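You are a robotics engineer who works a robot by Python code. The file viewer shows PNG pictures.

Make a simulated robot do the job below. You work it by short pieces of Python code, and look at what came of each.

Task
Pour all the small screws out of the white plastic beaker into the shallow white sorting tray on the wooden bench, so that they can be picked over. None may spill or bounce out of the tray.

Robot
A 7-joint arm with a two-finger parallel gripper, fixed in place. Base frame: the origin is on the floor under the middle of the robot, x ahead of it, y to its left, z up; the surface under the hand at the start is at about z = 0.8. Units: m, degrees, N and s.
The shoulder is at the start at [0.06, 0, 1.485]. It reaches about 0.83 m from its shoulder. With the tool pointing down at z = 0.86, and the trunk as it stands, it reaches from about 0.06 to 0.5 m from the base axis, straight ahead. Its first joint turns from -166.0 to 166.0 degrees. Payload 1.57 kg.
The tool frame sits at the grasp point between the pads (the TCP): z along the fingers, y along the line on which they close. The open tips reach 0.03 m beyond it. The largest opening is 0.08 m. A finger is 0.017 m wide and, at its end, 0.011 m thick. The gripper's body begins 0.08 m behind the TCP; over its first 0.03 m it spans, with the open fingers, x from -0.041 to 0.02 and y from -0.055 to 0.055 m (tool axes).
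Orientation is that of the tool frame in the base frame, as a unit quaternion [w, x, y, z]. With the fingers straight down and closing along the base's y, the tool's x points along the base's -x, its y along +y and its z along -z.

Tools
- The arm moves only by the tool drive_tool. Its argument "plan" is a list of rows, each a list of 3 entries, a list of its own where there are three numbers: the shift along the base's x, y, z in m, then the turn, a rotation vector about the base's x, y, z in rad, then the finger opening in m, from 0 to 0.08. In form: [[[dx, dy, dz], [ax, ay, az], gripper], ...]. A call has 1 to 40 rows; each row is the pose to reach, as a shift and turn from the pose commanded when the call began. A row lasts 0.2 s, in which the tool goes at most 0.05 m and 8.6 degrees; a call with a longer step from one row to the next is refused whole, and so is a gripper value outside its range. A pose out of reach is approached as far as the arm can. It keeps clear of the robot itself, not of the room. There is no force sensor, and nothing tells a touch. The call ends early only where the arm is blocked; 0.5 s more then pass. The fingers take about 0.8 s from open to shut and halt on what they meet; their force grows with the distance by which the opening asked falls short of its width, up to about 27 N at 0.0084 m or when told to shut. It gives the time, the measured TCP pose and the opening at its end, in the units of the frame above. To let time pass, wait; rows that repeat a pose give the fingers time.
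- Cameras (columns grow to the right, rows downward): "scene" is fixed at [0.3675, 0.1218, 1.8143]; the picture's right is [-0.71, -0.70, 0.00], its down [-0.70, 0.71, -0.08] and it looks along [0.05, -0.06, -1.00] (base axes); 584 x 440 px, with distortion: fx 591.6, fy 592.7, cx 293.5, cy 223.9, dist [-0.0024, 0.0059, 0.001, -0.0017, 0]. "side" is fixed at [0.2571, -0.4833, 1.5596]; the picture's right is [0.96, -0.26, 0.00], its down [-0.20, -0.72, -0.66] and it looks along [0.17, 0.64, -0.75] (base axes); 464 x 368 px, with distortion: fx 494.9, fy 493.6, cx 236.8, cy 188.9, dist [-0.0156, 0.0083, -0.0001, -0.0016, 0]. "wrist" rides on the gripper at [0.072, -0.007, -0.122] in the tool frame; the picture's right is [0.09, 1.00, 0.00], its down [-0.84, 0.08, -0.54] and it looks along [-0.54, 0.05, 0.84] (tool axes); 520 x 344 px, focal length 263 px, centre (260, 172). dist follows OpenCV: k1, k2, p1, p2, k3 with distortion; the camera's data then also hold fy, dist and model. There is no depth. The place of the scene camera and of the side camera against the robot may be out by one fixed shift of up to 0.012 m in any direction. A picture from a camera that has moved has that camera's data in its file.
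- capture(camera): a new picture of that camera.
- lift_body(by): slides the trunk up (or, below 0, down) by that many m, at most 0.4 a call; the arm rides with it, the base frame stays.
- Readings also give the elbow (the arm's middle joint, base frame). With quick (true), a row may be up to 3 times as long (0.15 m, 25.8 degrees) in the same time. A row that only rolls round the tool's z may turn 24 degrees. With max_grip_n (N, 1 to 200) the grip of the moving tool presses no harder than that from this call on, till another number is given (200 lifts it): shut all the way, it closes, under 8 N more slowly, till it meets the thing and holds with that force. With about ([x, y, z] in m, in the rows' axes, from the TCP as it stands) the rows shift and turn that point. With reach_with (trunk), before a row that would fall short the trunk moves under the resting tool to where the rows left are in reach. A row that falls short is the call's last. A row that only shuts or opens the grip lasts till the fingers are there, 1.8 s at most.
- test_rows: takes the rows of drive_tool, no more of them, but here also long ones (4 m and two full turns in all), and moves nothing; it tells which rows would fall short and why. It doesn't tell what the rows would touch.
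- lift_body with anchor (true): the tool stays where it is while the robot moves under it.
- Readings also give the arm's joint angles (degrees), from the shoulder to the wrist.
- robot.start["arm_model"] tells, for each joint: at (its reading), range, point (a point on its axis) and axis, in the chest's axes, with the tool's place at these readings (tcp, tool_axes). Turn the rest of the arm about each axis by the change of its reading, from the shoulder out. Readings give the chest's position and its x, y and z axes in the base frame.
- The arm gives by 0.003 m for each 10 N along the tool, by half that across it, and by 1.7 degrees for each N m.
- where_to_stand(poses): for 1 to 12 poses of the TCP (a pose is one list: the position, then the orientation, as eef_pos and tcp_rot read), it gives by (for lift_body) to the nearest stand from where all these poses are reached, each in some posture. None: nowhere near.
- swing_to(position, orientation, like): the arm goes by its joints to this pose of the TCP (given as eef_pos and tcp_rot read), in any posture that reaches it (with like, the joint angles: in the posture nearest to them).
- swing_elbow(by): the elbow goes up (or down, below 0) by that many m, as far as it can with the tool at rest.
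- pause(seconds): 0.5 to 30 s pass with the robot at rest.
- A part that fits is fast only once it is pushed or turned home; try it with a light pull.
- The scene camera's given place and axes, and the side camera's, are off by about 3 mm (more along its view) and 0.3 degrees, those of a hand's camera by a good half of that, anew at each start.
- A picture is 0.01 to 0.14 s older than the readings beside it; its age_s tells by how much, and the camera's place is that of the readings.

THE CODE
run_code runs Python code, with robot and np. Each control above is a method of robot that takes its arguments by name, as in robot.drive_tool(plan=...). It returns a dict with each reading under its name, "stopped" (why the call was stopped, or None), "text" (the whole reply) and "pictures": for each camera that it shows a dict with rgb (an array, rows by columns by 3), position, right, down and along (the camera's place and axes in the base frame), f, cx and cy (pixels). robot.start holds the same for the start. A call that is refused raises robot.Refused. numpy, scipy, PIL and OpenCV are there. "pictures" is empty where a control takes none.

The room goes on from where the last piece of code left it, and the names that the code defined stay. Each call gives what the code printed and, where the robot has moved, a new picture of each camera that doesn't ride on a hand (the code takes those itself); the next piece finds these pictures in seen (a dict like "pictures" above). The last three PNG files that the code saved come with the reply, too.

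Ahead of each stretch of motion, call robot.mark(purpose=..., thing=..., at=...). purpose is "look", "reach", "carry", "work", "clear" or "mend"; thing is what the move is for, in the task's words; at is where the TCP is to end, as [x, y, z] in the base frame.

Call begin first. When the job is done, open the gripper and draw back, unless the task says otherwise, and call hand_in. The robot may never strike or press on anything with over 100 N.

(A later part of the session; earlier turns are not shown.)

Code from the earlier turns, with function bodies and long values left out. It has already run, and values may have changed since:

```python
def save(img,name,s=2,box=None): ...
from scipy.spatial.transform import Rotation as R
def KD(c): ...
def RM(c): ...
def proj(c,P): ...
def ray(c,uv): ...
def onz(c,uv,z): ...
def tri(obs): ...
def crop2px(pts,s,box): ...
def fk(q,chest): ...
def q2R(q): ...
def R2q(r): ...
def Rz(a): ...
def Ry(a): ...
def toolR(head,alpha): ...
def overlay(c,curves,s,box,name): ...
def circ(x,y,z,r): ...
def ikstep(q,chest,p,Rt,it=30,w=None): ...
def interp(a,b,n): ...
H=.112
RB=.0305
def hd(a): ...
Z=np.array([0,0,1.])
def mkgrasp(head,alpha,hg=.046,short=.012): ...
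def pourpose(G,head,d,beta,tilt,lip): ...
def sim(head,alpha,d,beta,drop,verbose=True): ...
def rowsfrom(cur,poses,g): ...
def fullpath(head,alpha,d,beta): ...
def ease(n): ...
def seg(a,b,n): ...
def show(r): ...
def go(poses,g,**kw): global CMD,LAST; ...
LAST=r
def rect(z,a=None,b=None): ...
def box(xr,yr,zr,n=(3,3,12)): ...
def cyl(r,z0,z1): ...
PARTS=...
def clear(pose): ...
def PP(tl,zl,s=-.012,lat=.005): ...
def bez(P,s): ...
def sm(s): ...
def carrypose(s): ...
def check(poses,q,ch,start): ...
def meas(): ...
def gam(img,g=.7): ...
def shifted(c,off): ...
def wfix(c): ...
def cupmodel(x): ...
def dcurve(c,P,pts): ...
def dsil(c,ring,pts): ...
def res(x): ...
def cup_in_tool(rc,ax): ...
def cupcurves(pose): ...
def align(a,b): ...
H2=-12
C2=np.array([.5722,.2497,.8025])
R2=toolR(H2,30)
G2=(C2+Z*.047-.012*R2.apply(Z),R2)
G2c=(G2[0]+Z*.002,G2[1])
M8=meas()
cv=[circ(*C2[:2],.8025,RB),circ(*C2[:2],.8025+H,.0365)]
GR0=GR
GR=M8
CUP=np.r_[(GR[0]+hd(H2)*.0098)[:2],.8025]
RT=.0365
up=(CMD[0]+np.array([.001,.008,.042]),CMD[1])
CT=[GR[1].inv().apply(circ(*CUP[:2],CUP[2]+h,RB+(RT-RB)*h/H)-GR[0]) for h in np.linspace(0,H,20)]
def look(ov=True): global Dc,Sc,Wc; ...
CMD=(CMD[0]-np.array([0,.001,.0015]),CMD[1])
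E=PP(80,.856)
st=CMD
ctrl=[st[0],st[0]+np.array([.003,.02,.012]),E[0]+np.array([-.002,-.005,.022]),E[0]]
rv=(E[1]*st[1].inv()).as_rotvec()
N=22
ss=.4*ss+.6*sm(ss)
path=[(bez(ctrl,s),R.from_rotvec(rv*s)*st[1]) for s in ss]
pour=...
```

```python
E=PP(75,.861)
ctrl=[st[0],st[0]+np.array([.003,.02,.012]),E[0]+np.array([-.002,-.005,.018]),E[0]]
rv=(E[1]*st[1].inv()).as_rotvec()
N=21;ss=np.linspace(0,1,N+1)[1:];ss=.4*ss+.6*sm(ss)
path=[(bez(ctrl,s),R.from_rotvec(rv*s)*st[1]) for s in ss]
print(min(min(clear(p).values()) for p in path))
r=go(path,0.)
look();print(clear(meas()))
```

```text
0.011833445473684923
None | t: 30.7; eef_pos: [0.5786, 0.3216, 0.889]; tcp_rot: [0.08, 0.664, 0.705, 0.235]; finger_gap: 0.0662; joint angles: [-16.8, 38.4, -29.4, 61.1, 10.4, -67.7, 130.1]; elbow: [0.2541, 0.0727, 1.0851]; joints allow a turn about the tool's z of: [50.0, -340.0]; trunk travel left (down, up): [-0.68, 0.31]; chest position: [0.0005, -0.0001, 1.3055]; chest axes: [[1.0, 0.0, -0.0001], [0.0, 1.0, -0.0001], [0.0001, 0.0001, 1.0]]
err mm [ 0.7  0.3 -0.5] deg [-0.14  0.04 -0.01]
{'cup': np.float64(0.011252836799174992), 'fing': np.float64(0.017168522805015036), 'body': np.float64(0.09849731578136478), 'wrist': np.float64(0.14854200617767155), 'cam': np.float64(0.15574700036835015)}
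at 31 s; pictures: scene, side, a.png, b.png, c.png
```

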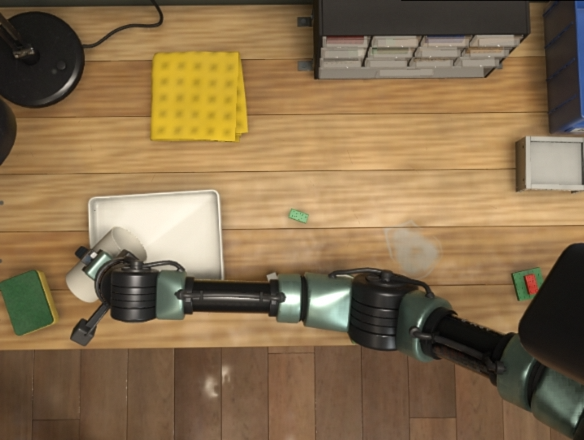

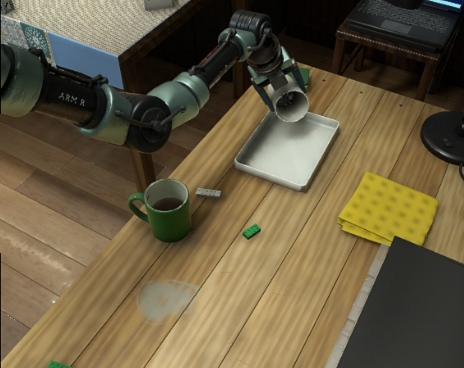

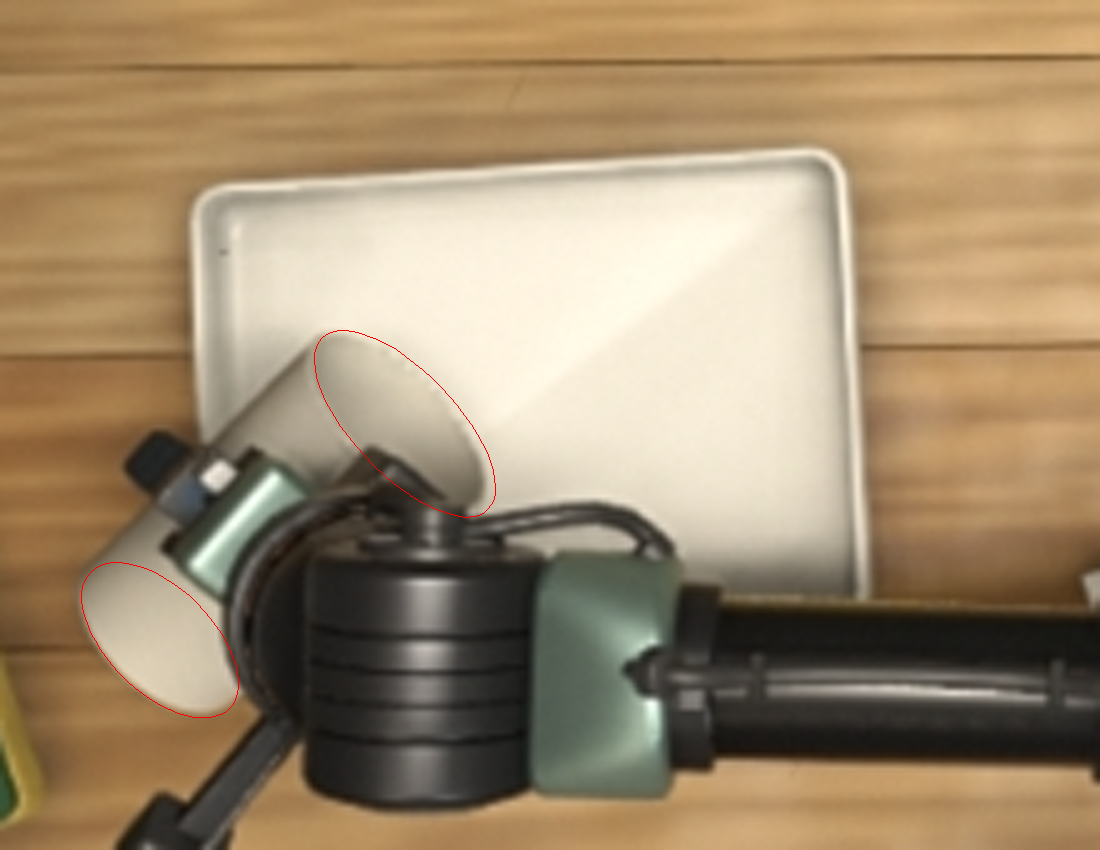

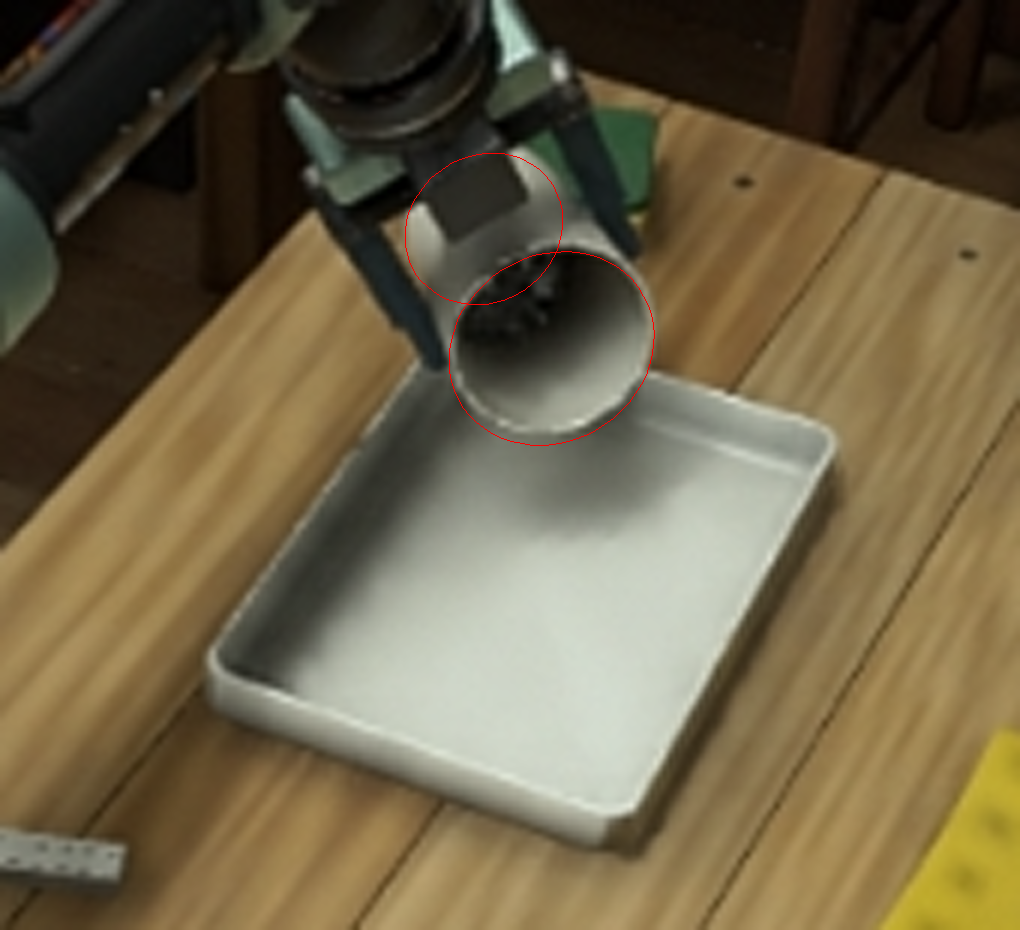

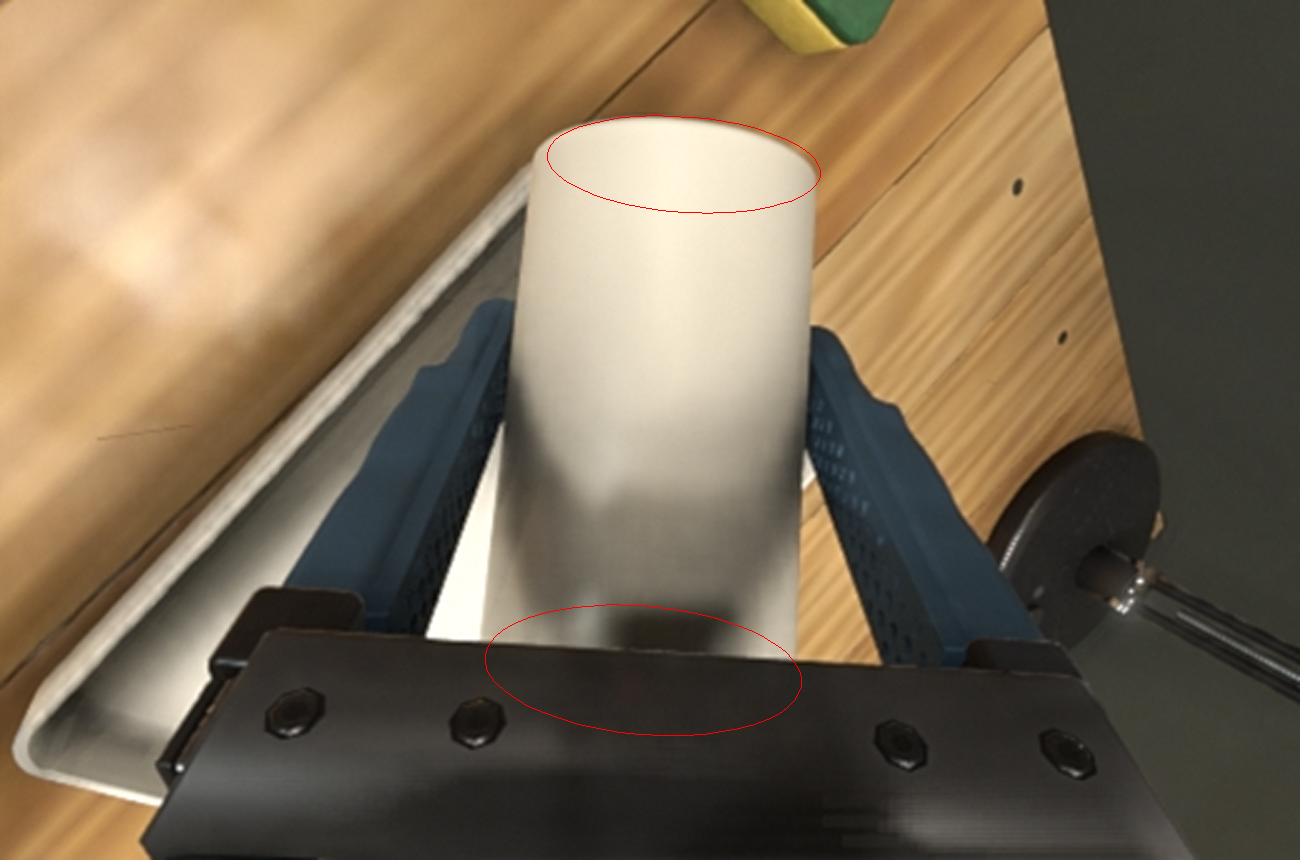

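```python
TT=[75,80,85,90,95,100,105,110,115,120,130,140]
ZZ=[.861,.852,.844,.836,.830,.824,.820,.819,.819,.821,.826,.833]
SS=[-.012,-.012,-.012,-.012,-.012,-.012,-.013,-.017,-.022,-.027,-.036,-.042]
def PT(t): return PP(t,np.interp(t,TT,ZZ),np.interp(t,TT,SS))
path=[PT(t) for t in (77,79.5,82,84.5,87,89,91,93,94.7,96.3,97.7,99,100.2,101.3,102.2,103)]
print([round(min(clear(p).values()),3) for p in path])
r=go(path,0.)
look();print(clear(meas()))
```

```text
[np.float64(0.012), np.float64(0.012), np.float64(0.013), np.float64(0.012), np.float64(0.011), np.float64(0.011), np.float64(0.01), np.float64(0.01), np.float64(0.01), np.float64(0.01), np.float64(0.01), np.float64(0.01), np.float64(0.01), np.float64(0.01), np.float64(0.011), np.float64(0.011)]
None | t: 34.5; eef_pos: [0.5762, 0.3015, 0.8786]; tcp_rot: [-0.061, 0.657, 0.627, 0.414]; finger_gap: 0.0659; joint angles: [-6.7, 23.5, -22.6, 70.6, 33.3, -48.3, 111.7]; elbow: [0.2058, 0.0279, 1.0418]; joints allow a turn about the tool's z of: [70.0, -360.0]; trunk travel left (down, up): [-0.68, 0.31]; chest position: [0.0006, -0.0001, 1.3055]; chest axes: [[1.0, 0.0, -0.0002], [0.0, 1.0, -0.0001], [0.0002, 0.0001, 1.0]]
err mm [ 0.9  0.8 -0.3] deg [-0.44  0.27  0.12]
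{'cup': np.float64(0.017694851244635545), 'fing': np.float64(0.010763653044021503), 'body': np.float64(0.06307368159311175), 'wrist': np.float64(0.09929803601894274), 'cam': np.float64(0.13867788317773377)}
at 35 s; pictures: scene, side, a.png, b.png, c.png
```

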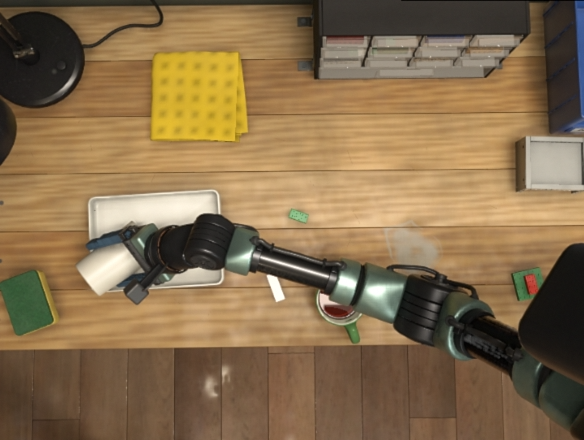

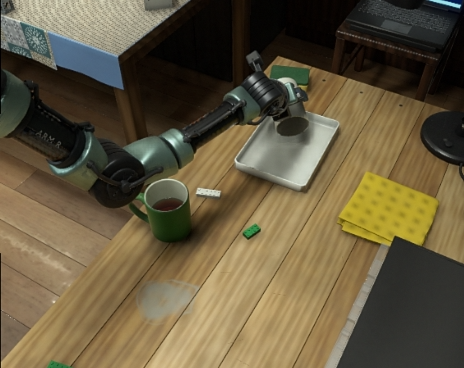

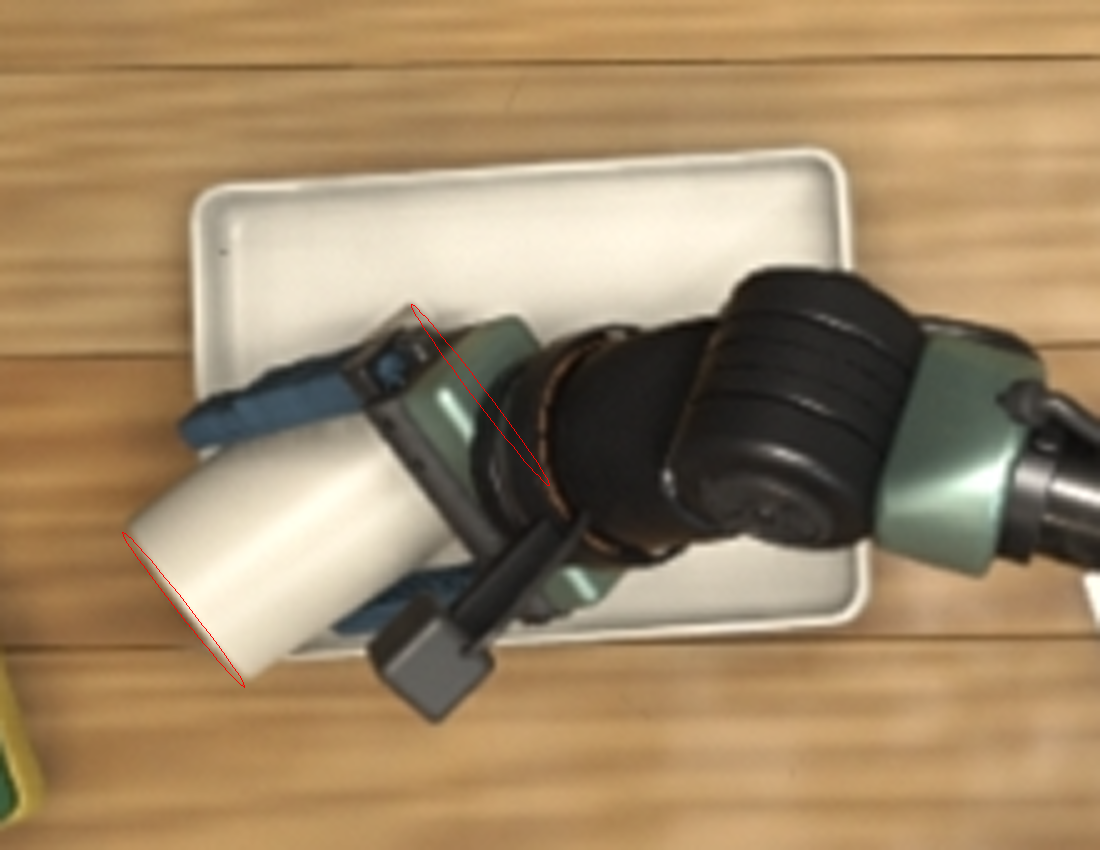

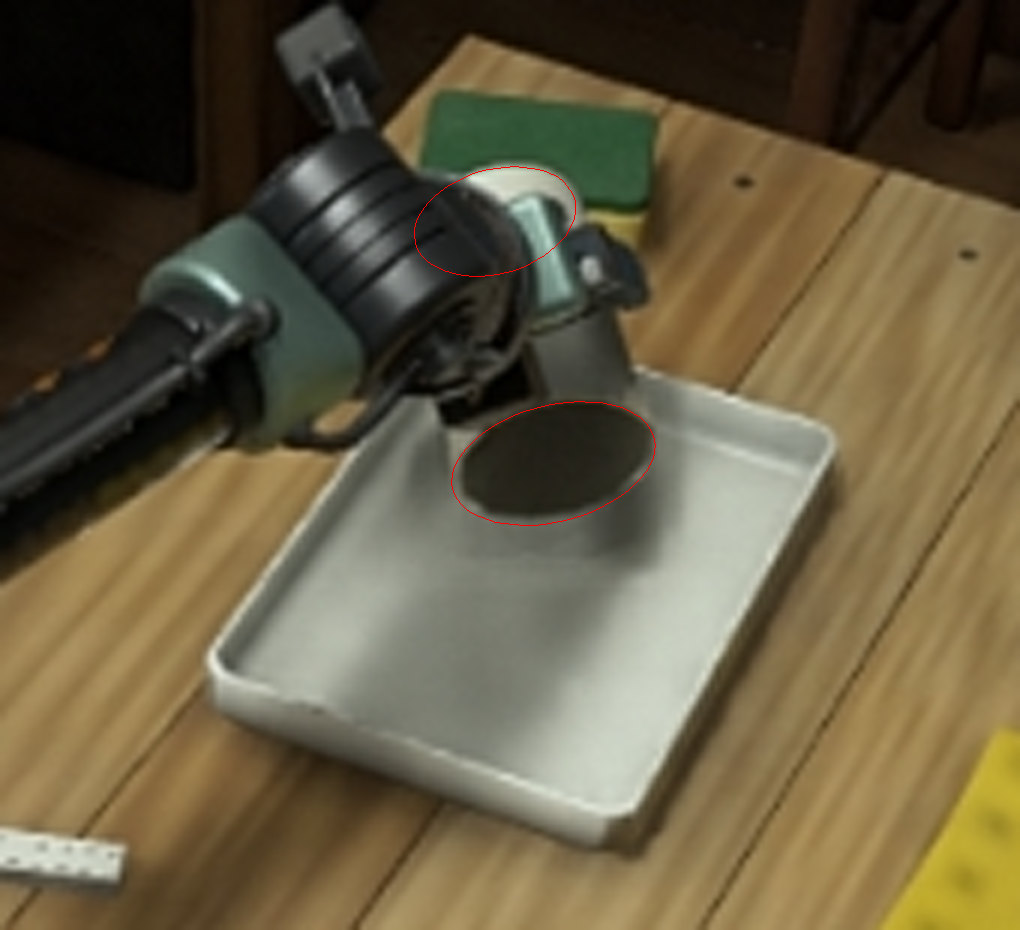

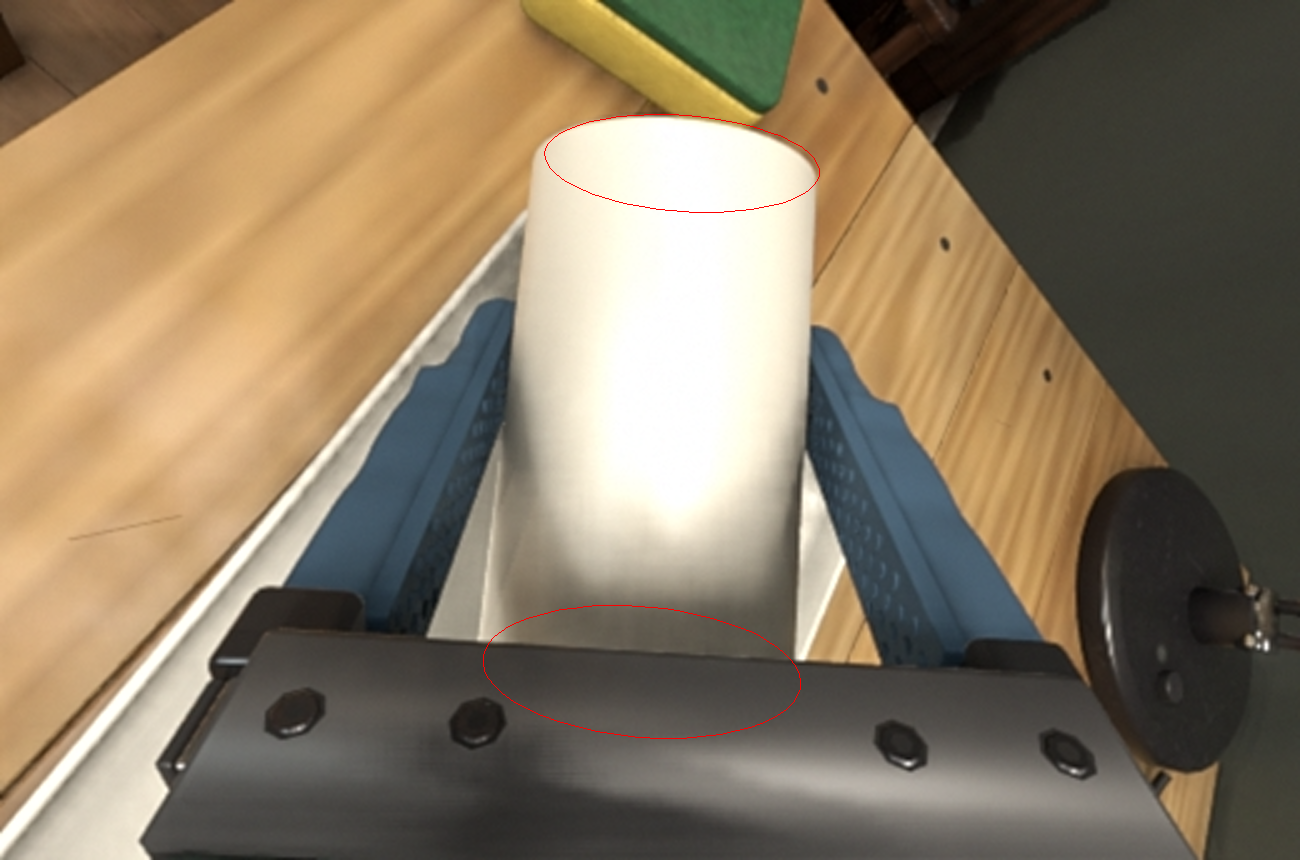

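```python
TT=[103,105,110,115,120,130,140]
ZZ=[.8216,.820,.817,.817,.819,.825,.832]
SS=[-.0126,-.014,-.019,-.023,-.028,-.036,-.042]
path=[PT(t) for t in np.linspace(103,115,16)[1:]]
print([round(float(min(clear(p).values())),3) for p in path])
r=go(path,0.)
look();print(clear(meas()))
```

```text
[0.011, 0.011, 0.011, 0.011, 0.012, 0.012, 0.012, 0.012, 0.013, 0.013, 0.013, 0.013, 0.013, 0.013, 0.013]
None | t: 38.4; eef_pos: [0.5744, 0.2979, 0.8838]; tcp_rot: [-0.121, 0.642, 0.582, 0.485]; finger_gap: 0.0657; joint angles: [-4.4, 20.5, -20.3, 68.9, 51.5, -42.1, 97.8]; elbow: [0.1901, 0.0221, 1.0346]; joints allow a turn about the tool's z of: [80.0, -360.0]; trunk travel left (down, up): [-0.68, 0.31]; chest position: [0.0005, -0.0002, 1.3055]; chest axes: [[1.0, 0.0, -0.0001], [0.0, 1.0, 0.0], [0.0001, 0.0, 1.0]]
err mm [-0.6 -0.3  1. ] deg [-0.48  0.27  0.2 ]
{'cup': np.float64(0.014267289707270425), 'fing': np.float64(0.01816239453768849), 'body': np.float64(0.0563640070139511), 'wrist': np.float64(0.07904710055533434), 'cam': np.float64(0.13625782366934602)}
at 39 s; pictures: scene, side, a.png, b.png, c.png
```

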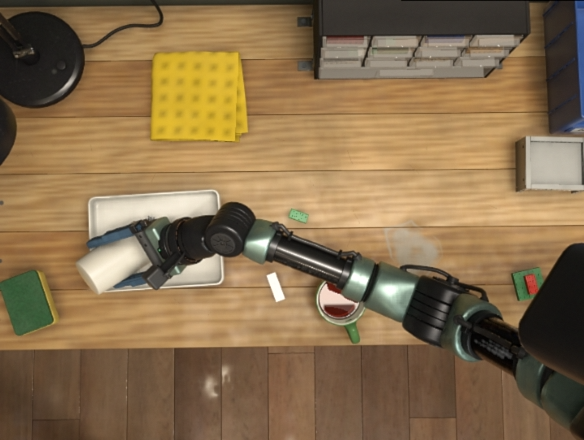

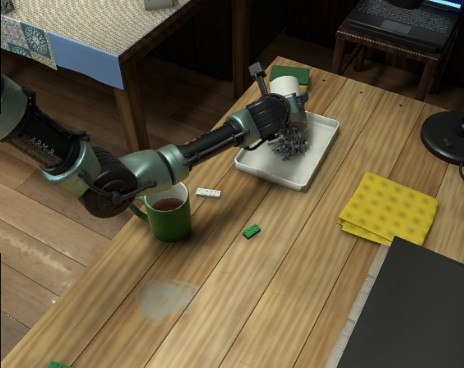

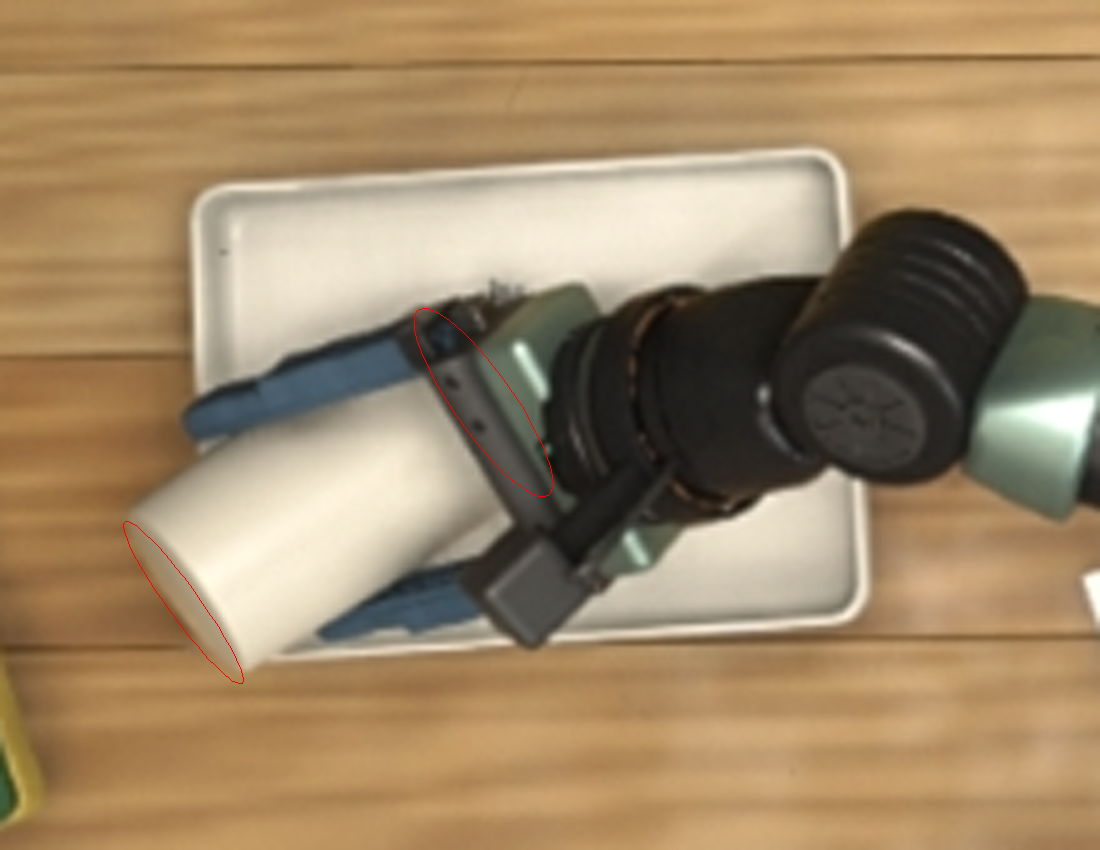

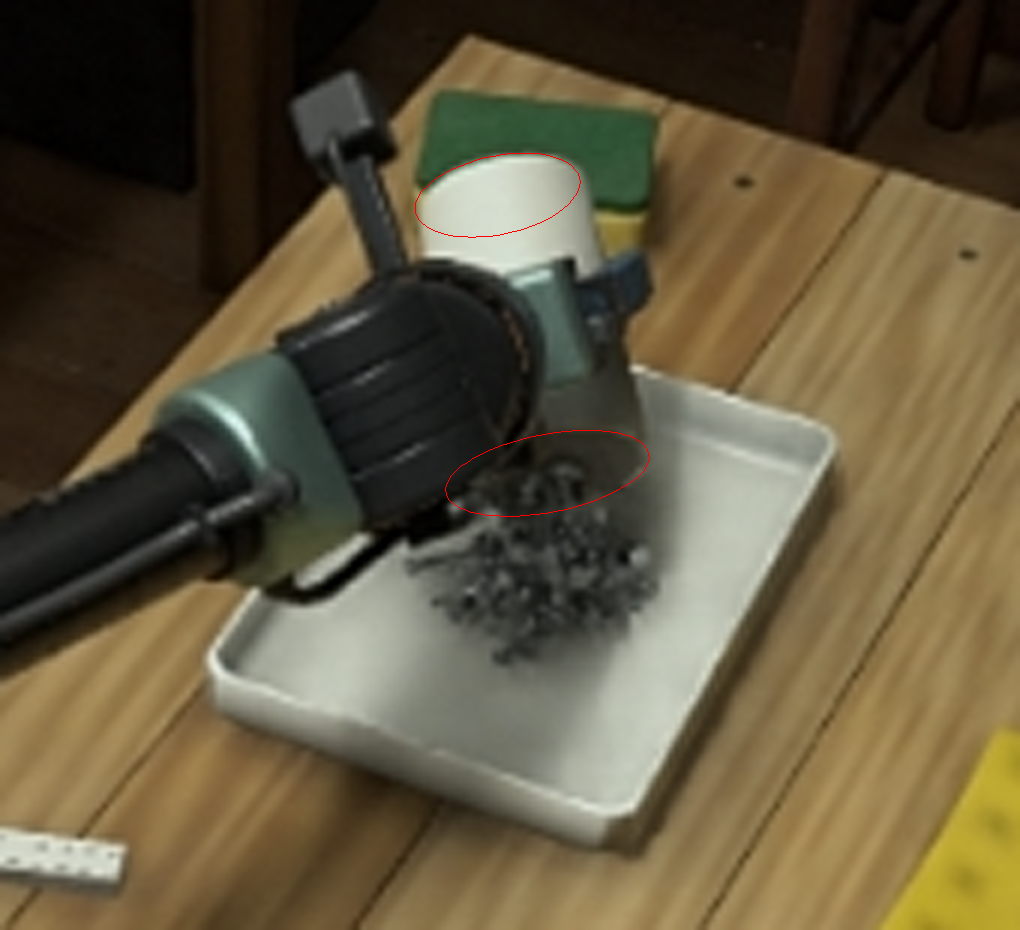

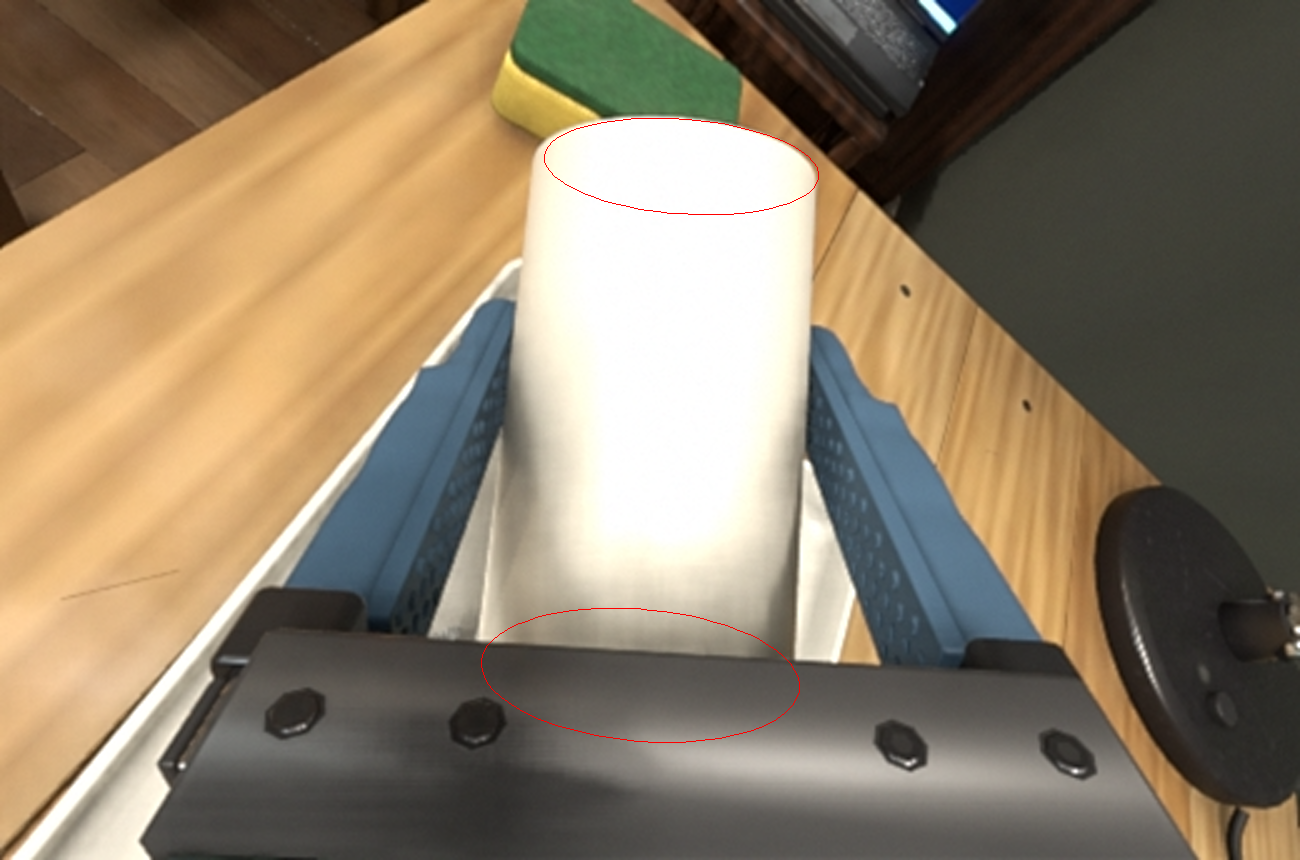

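```python
TT=[115,120,125,130,135]
ZZ=[.817,.820,.824,.829,.834]
SS=[-.023,-.030,-.036,-.040,-.042]
path=[PT(t) for t in np.linspace(115,135,18)[1:]]
print([round(float(min(clear(p).values())),3) for p in path])
r=go(path+[path[-1]]*2,0.)
look(False);print(clear(meas()))
```

```text
[0.014, 0.014, 0.015, 0.016, 0.017, 0.018, 0.019, 0.02, 0.021, 0.022, 0.023, 0.024, 0.025, 0.026, 0.028, 0.029, 0.03]
None | t: 44.9; eef_pos: [0.5751, 0.2915, 0.9074]; tcp_rot: [-0.219, 0.601, 0.49, 0.592]; finger_gap: 0.0655; joint angles: [-4.9, 19.0, -13.8, 61.9, 87.7, -41.4, 69.8]; elbow: [0.1861, 0.0182, 1.0307]; joints allow a turn about the tool's z of: [100.0, -240.0]; trunk travel left (down, up): [-0.68, 0.31]; chest position: [0.0004, -0.0002, 1.3055]; chest axes: [[1.0, 0.0, 0.0], [0.0, 1.0, 0.0], [0.0, 0.0, 1.0]]
err mm [ 0.8 -1.1 -0.2] deg [-0.21  0.28  0.21]
{'cup': np.float64(0.029876120122829253), 'fing': np.float64(0.05317901013911137), 'body': np.float64(0.06020923159311367), 'wrist': np.float64(0.05966859331765869), 'cam': np.float64(0.14095174493754625)}
at 45 s; pictures: scene, side, a.png, b.png, c.png
```

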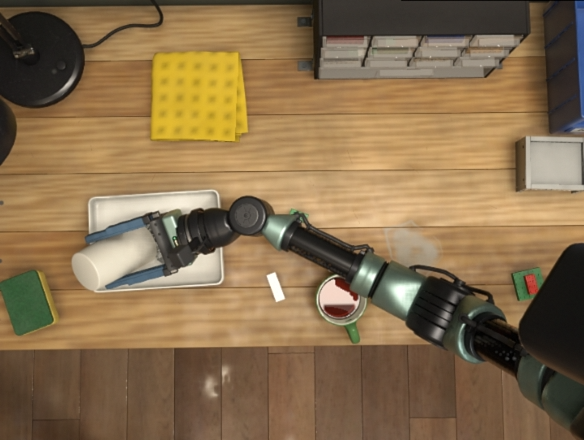

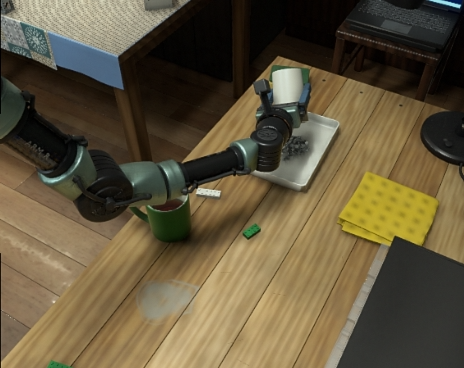

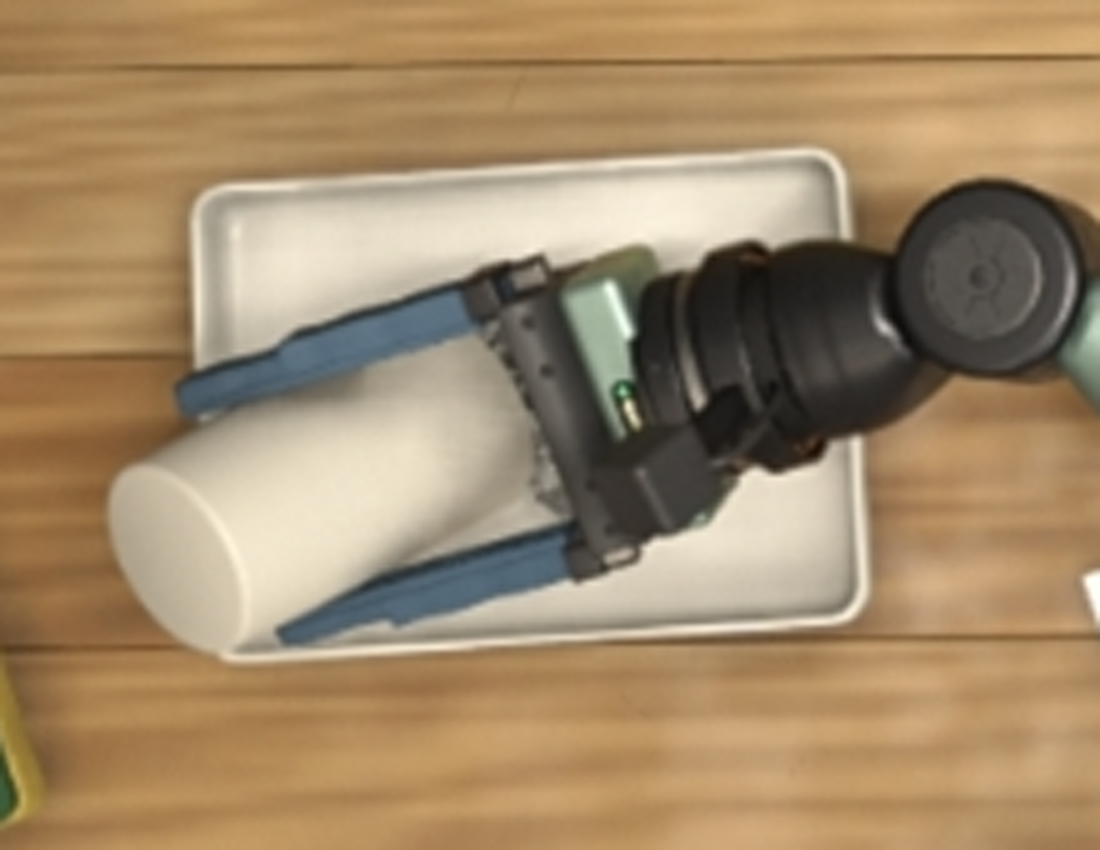

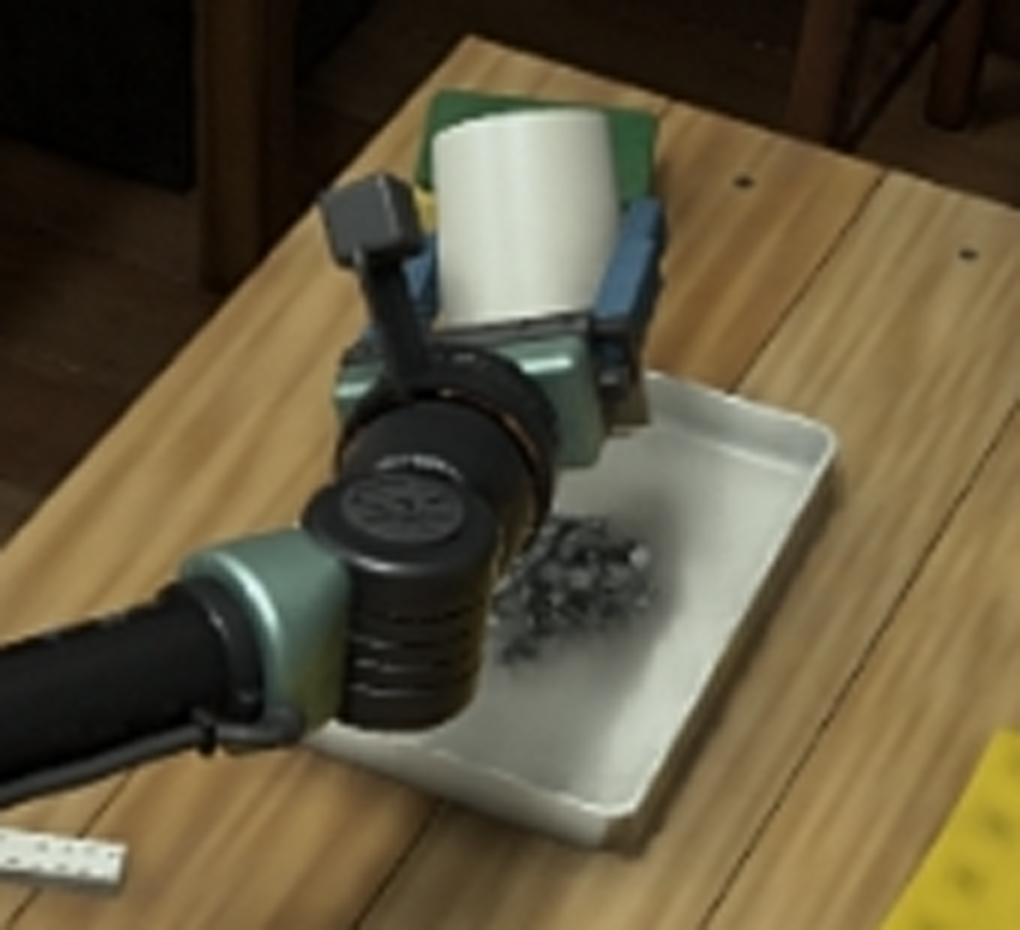

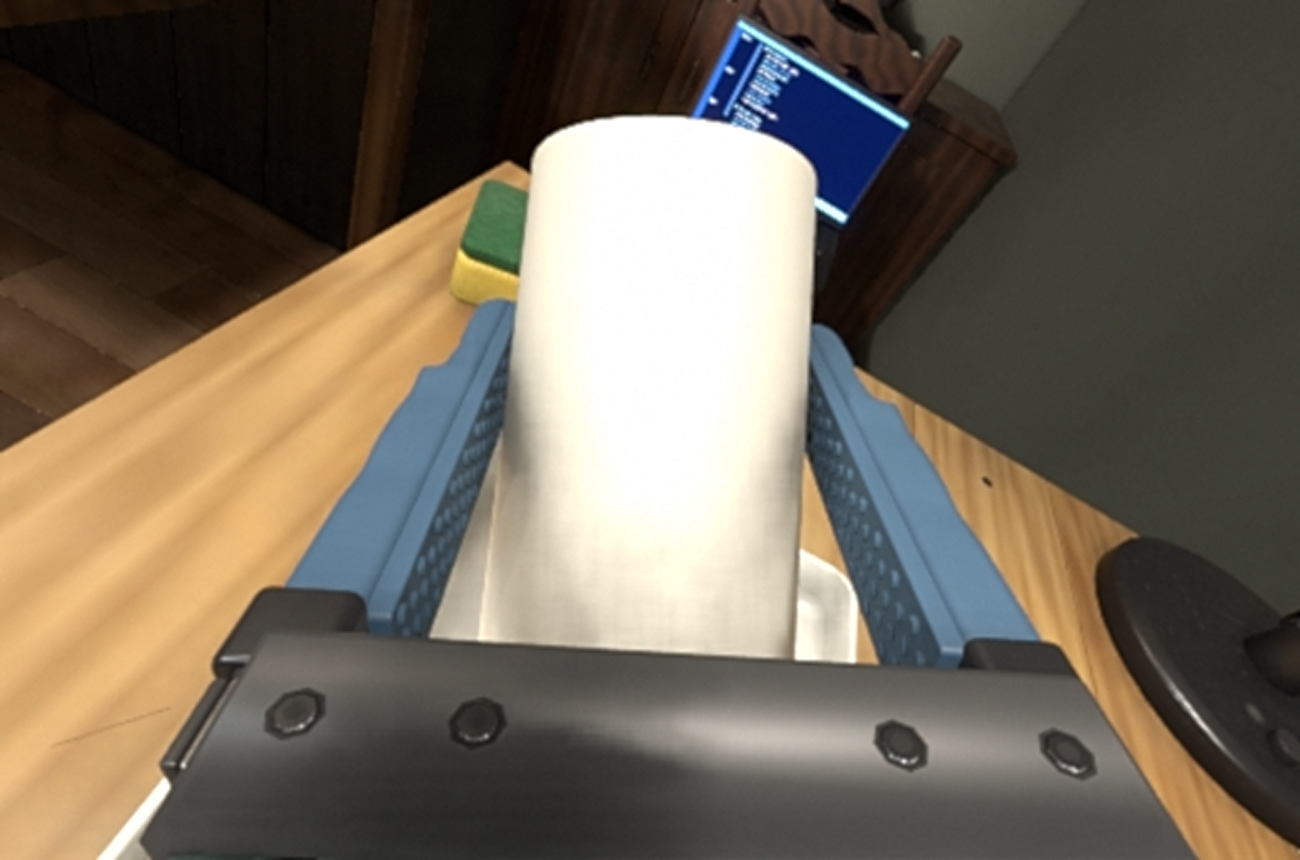

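```python
st=CMD
Rend=PP(52,.9)[1]
pend=np.array([.565,.275,.94])
ctrl=[st[0],st[0]+np.array([0,.004,.022]),np.array([.572,.292,.94]),pend]
rv=(Rend*st[1].inv()).as_rotvec()
N=15;ss=np.linspace(0,1,N+1)[1:];ss=.4*ss+.6*sm(ss)
path=[(bez(ctrl,s),R.from_rotvec(rv*s)*st[1]) for s in ss]
print([round(float(min(clear(p).values())),3) for p in path])
print(robot.test_rows(plan=rowsfrom(CMD,path,0.))['text'])
robot.mark(purpose='carry',thing='emptied beaker, back to its place',at=[float(v) for v in GR0[0]])
r=go(path,0.)
look(False)
save(gam(Dc['rgb'],.6),'c.png',12,(245,45,325,125))
```

```text
[0.033, 0.037, 0.042, 0.049, 0.056, 0.058, 0.06, 0.062, 0.065, 0.064, 0.062, 0.061, 0.06, 0.06, 0.06]
every row is in reach
None | t: 48.3; eef_pos: [0.5661, 0.2733, 0.9408]; tcp_rot: [0.193, 0.642, 0.738, 0.073]; finger_gap: 0.0655; joint angles: [-17.3, 45.6, -35.7, 62.9, 3.0, -92.5, 128.6]; elbow: [0.2761, 0.0836, 1.1126]; joints allow a turn about the tool's z of: [50.0, -330.0]; trunk travel left (down, up): [-0.68, 0.31]; chest position: [-0.0006, 0.0002, 1.3057]; chest axes: [[1.0, 0.0, 0.0], [0.0, 1.0, -0.0001], [0.0, 0.0001, 1.0]]
err mm [ 1.1 -1.7  0.8] deg [-0.27  0.11 -0.28]
at 48 s; pictures: scene, side, a.png, b.png, c.png
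```

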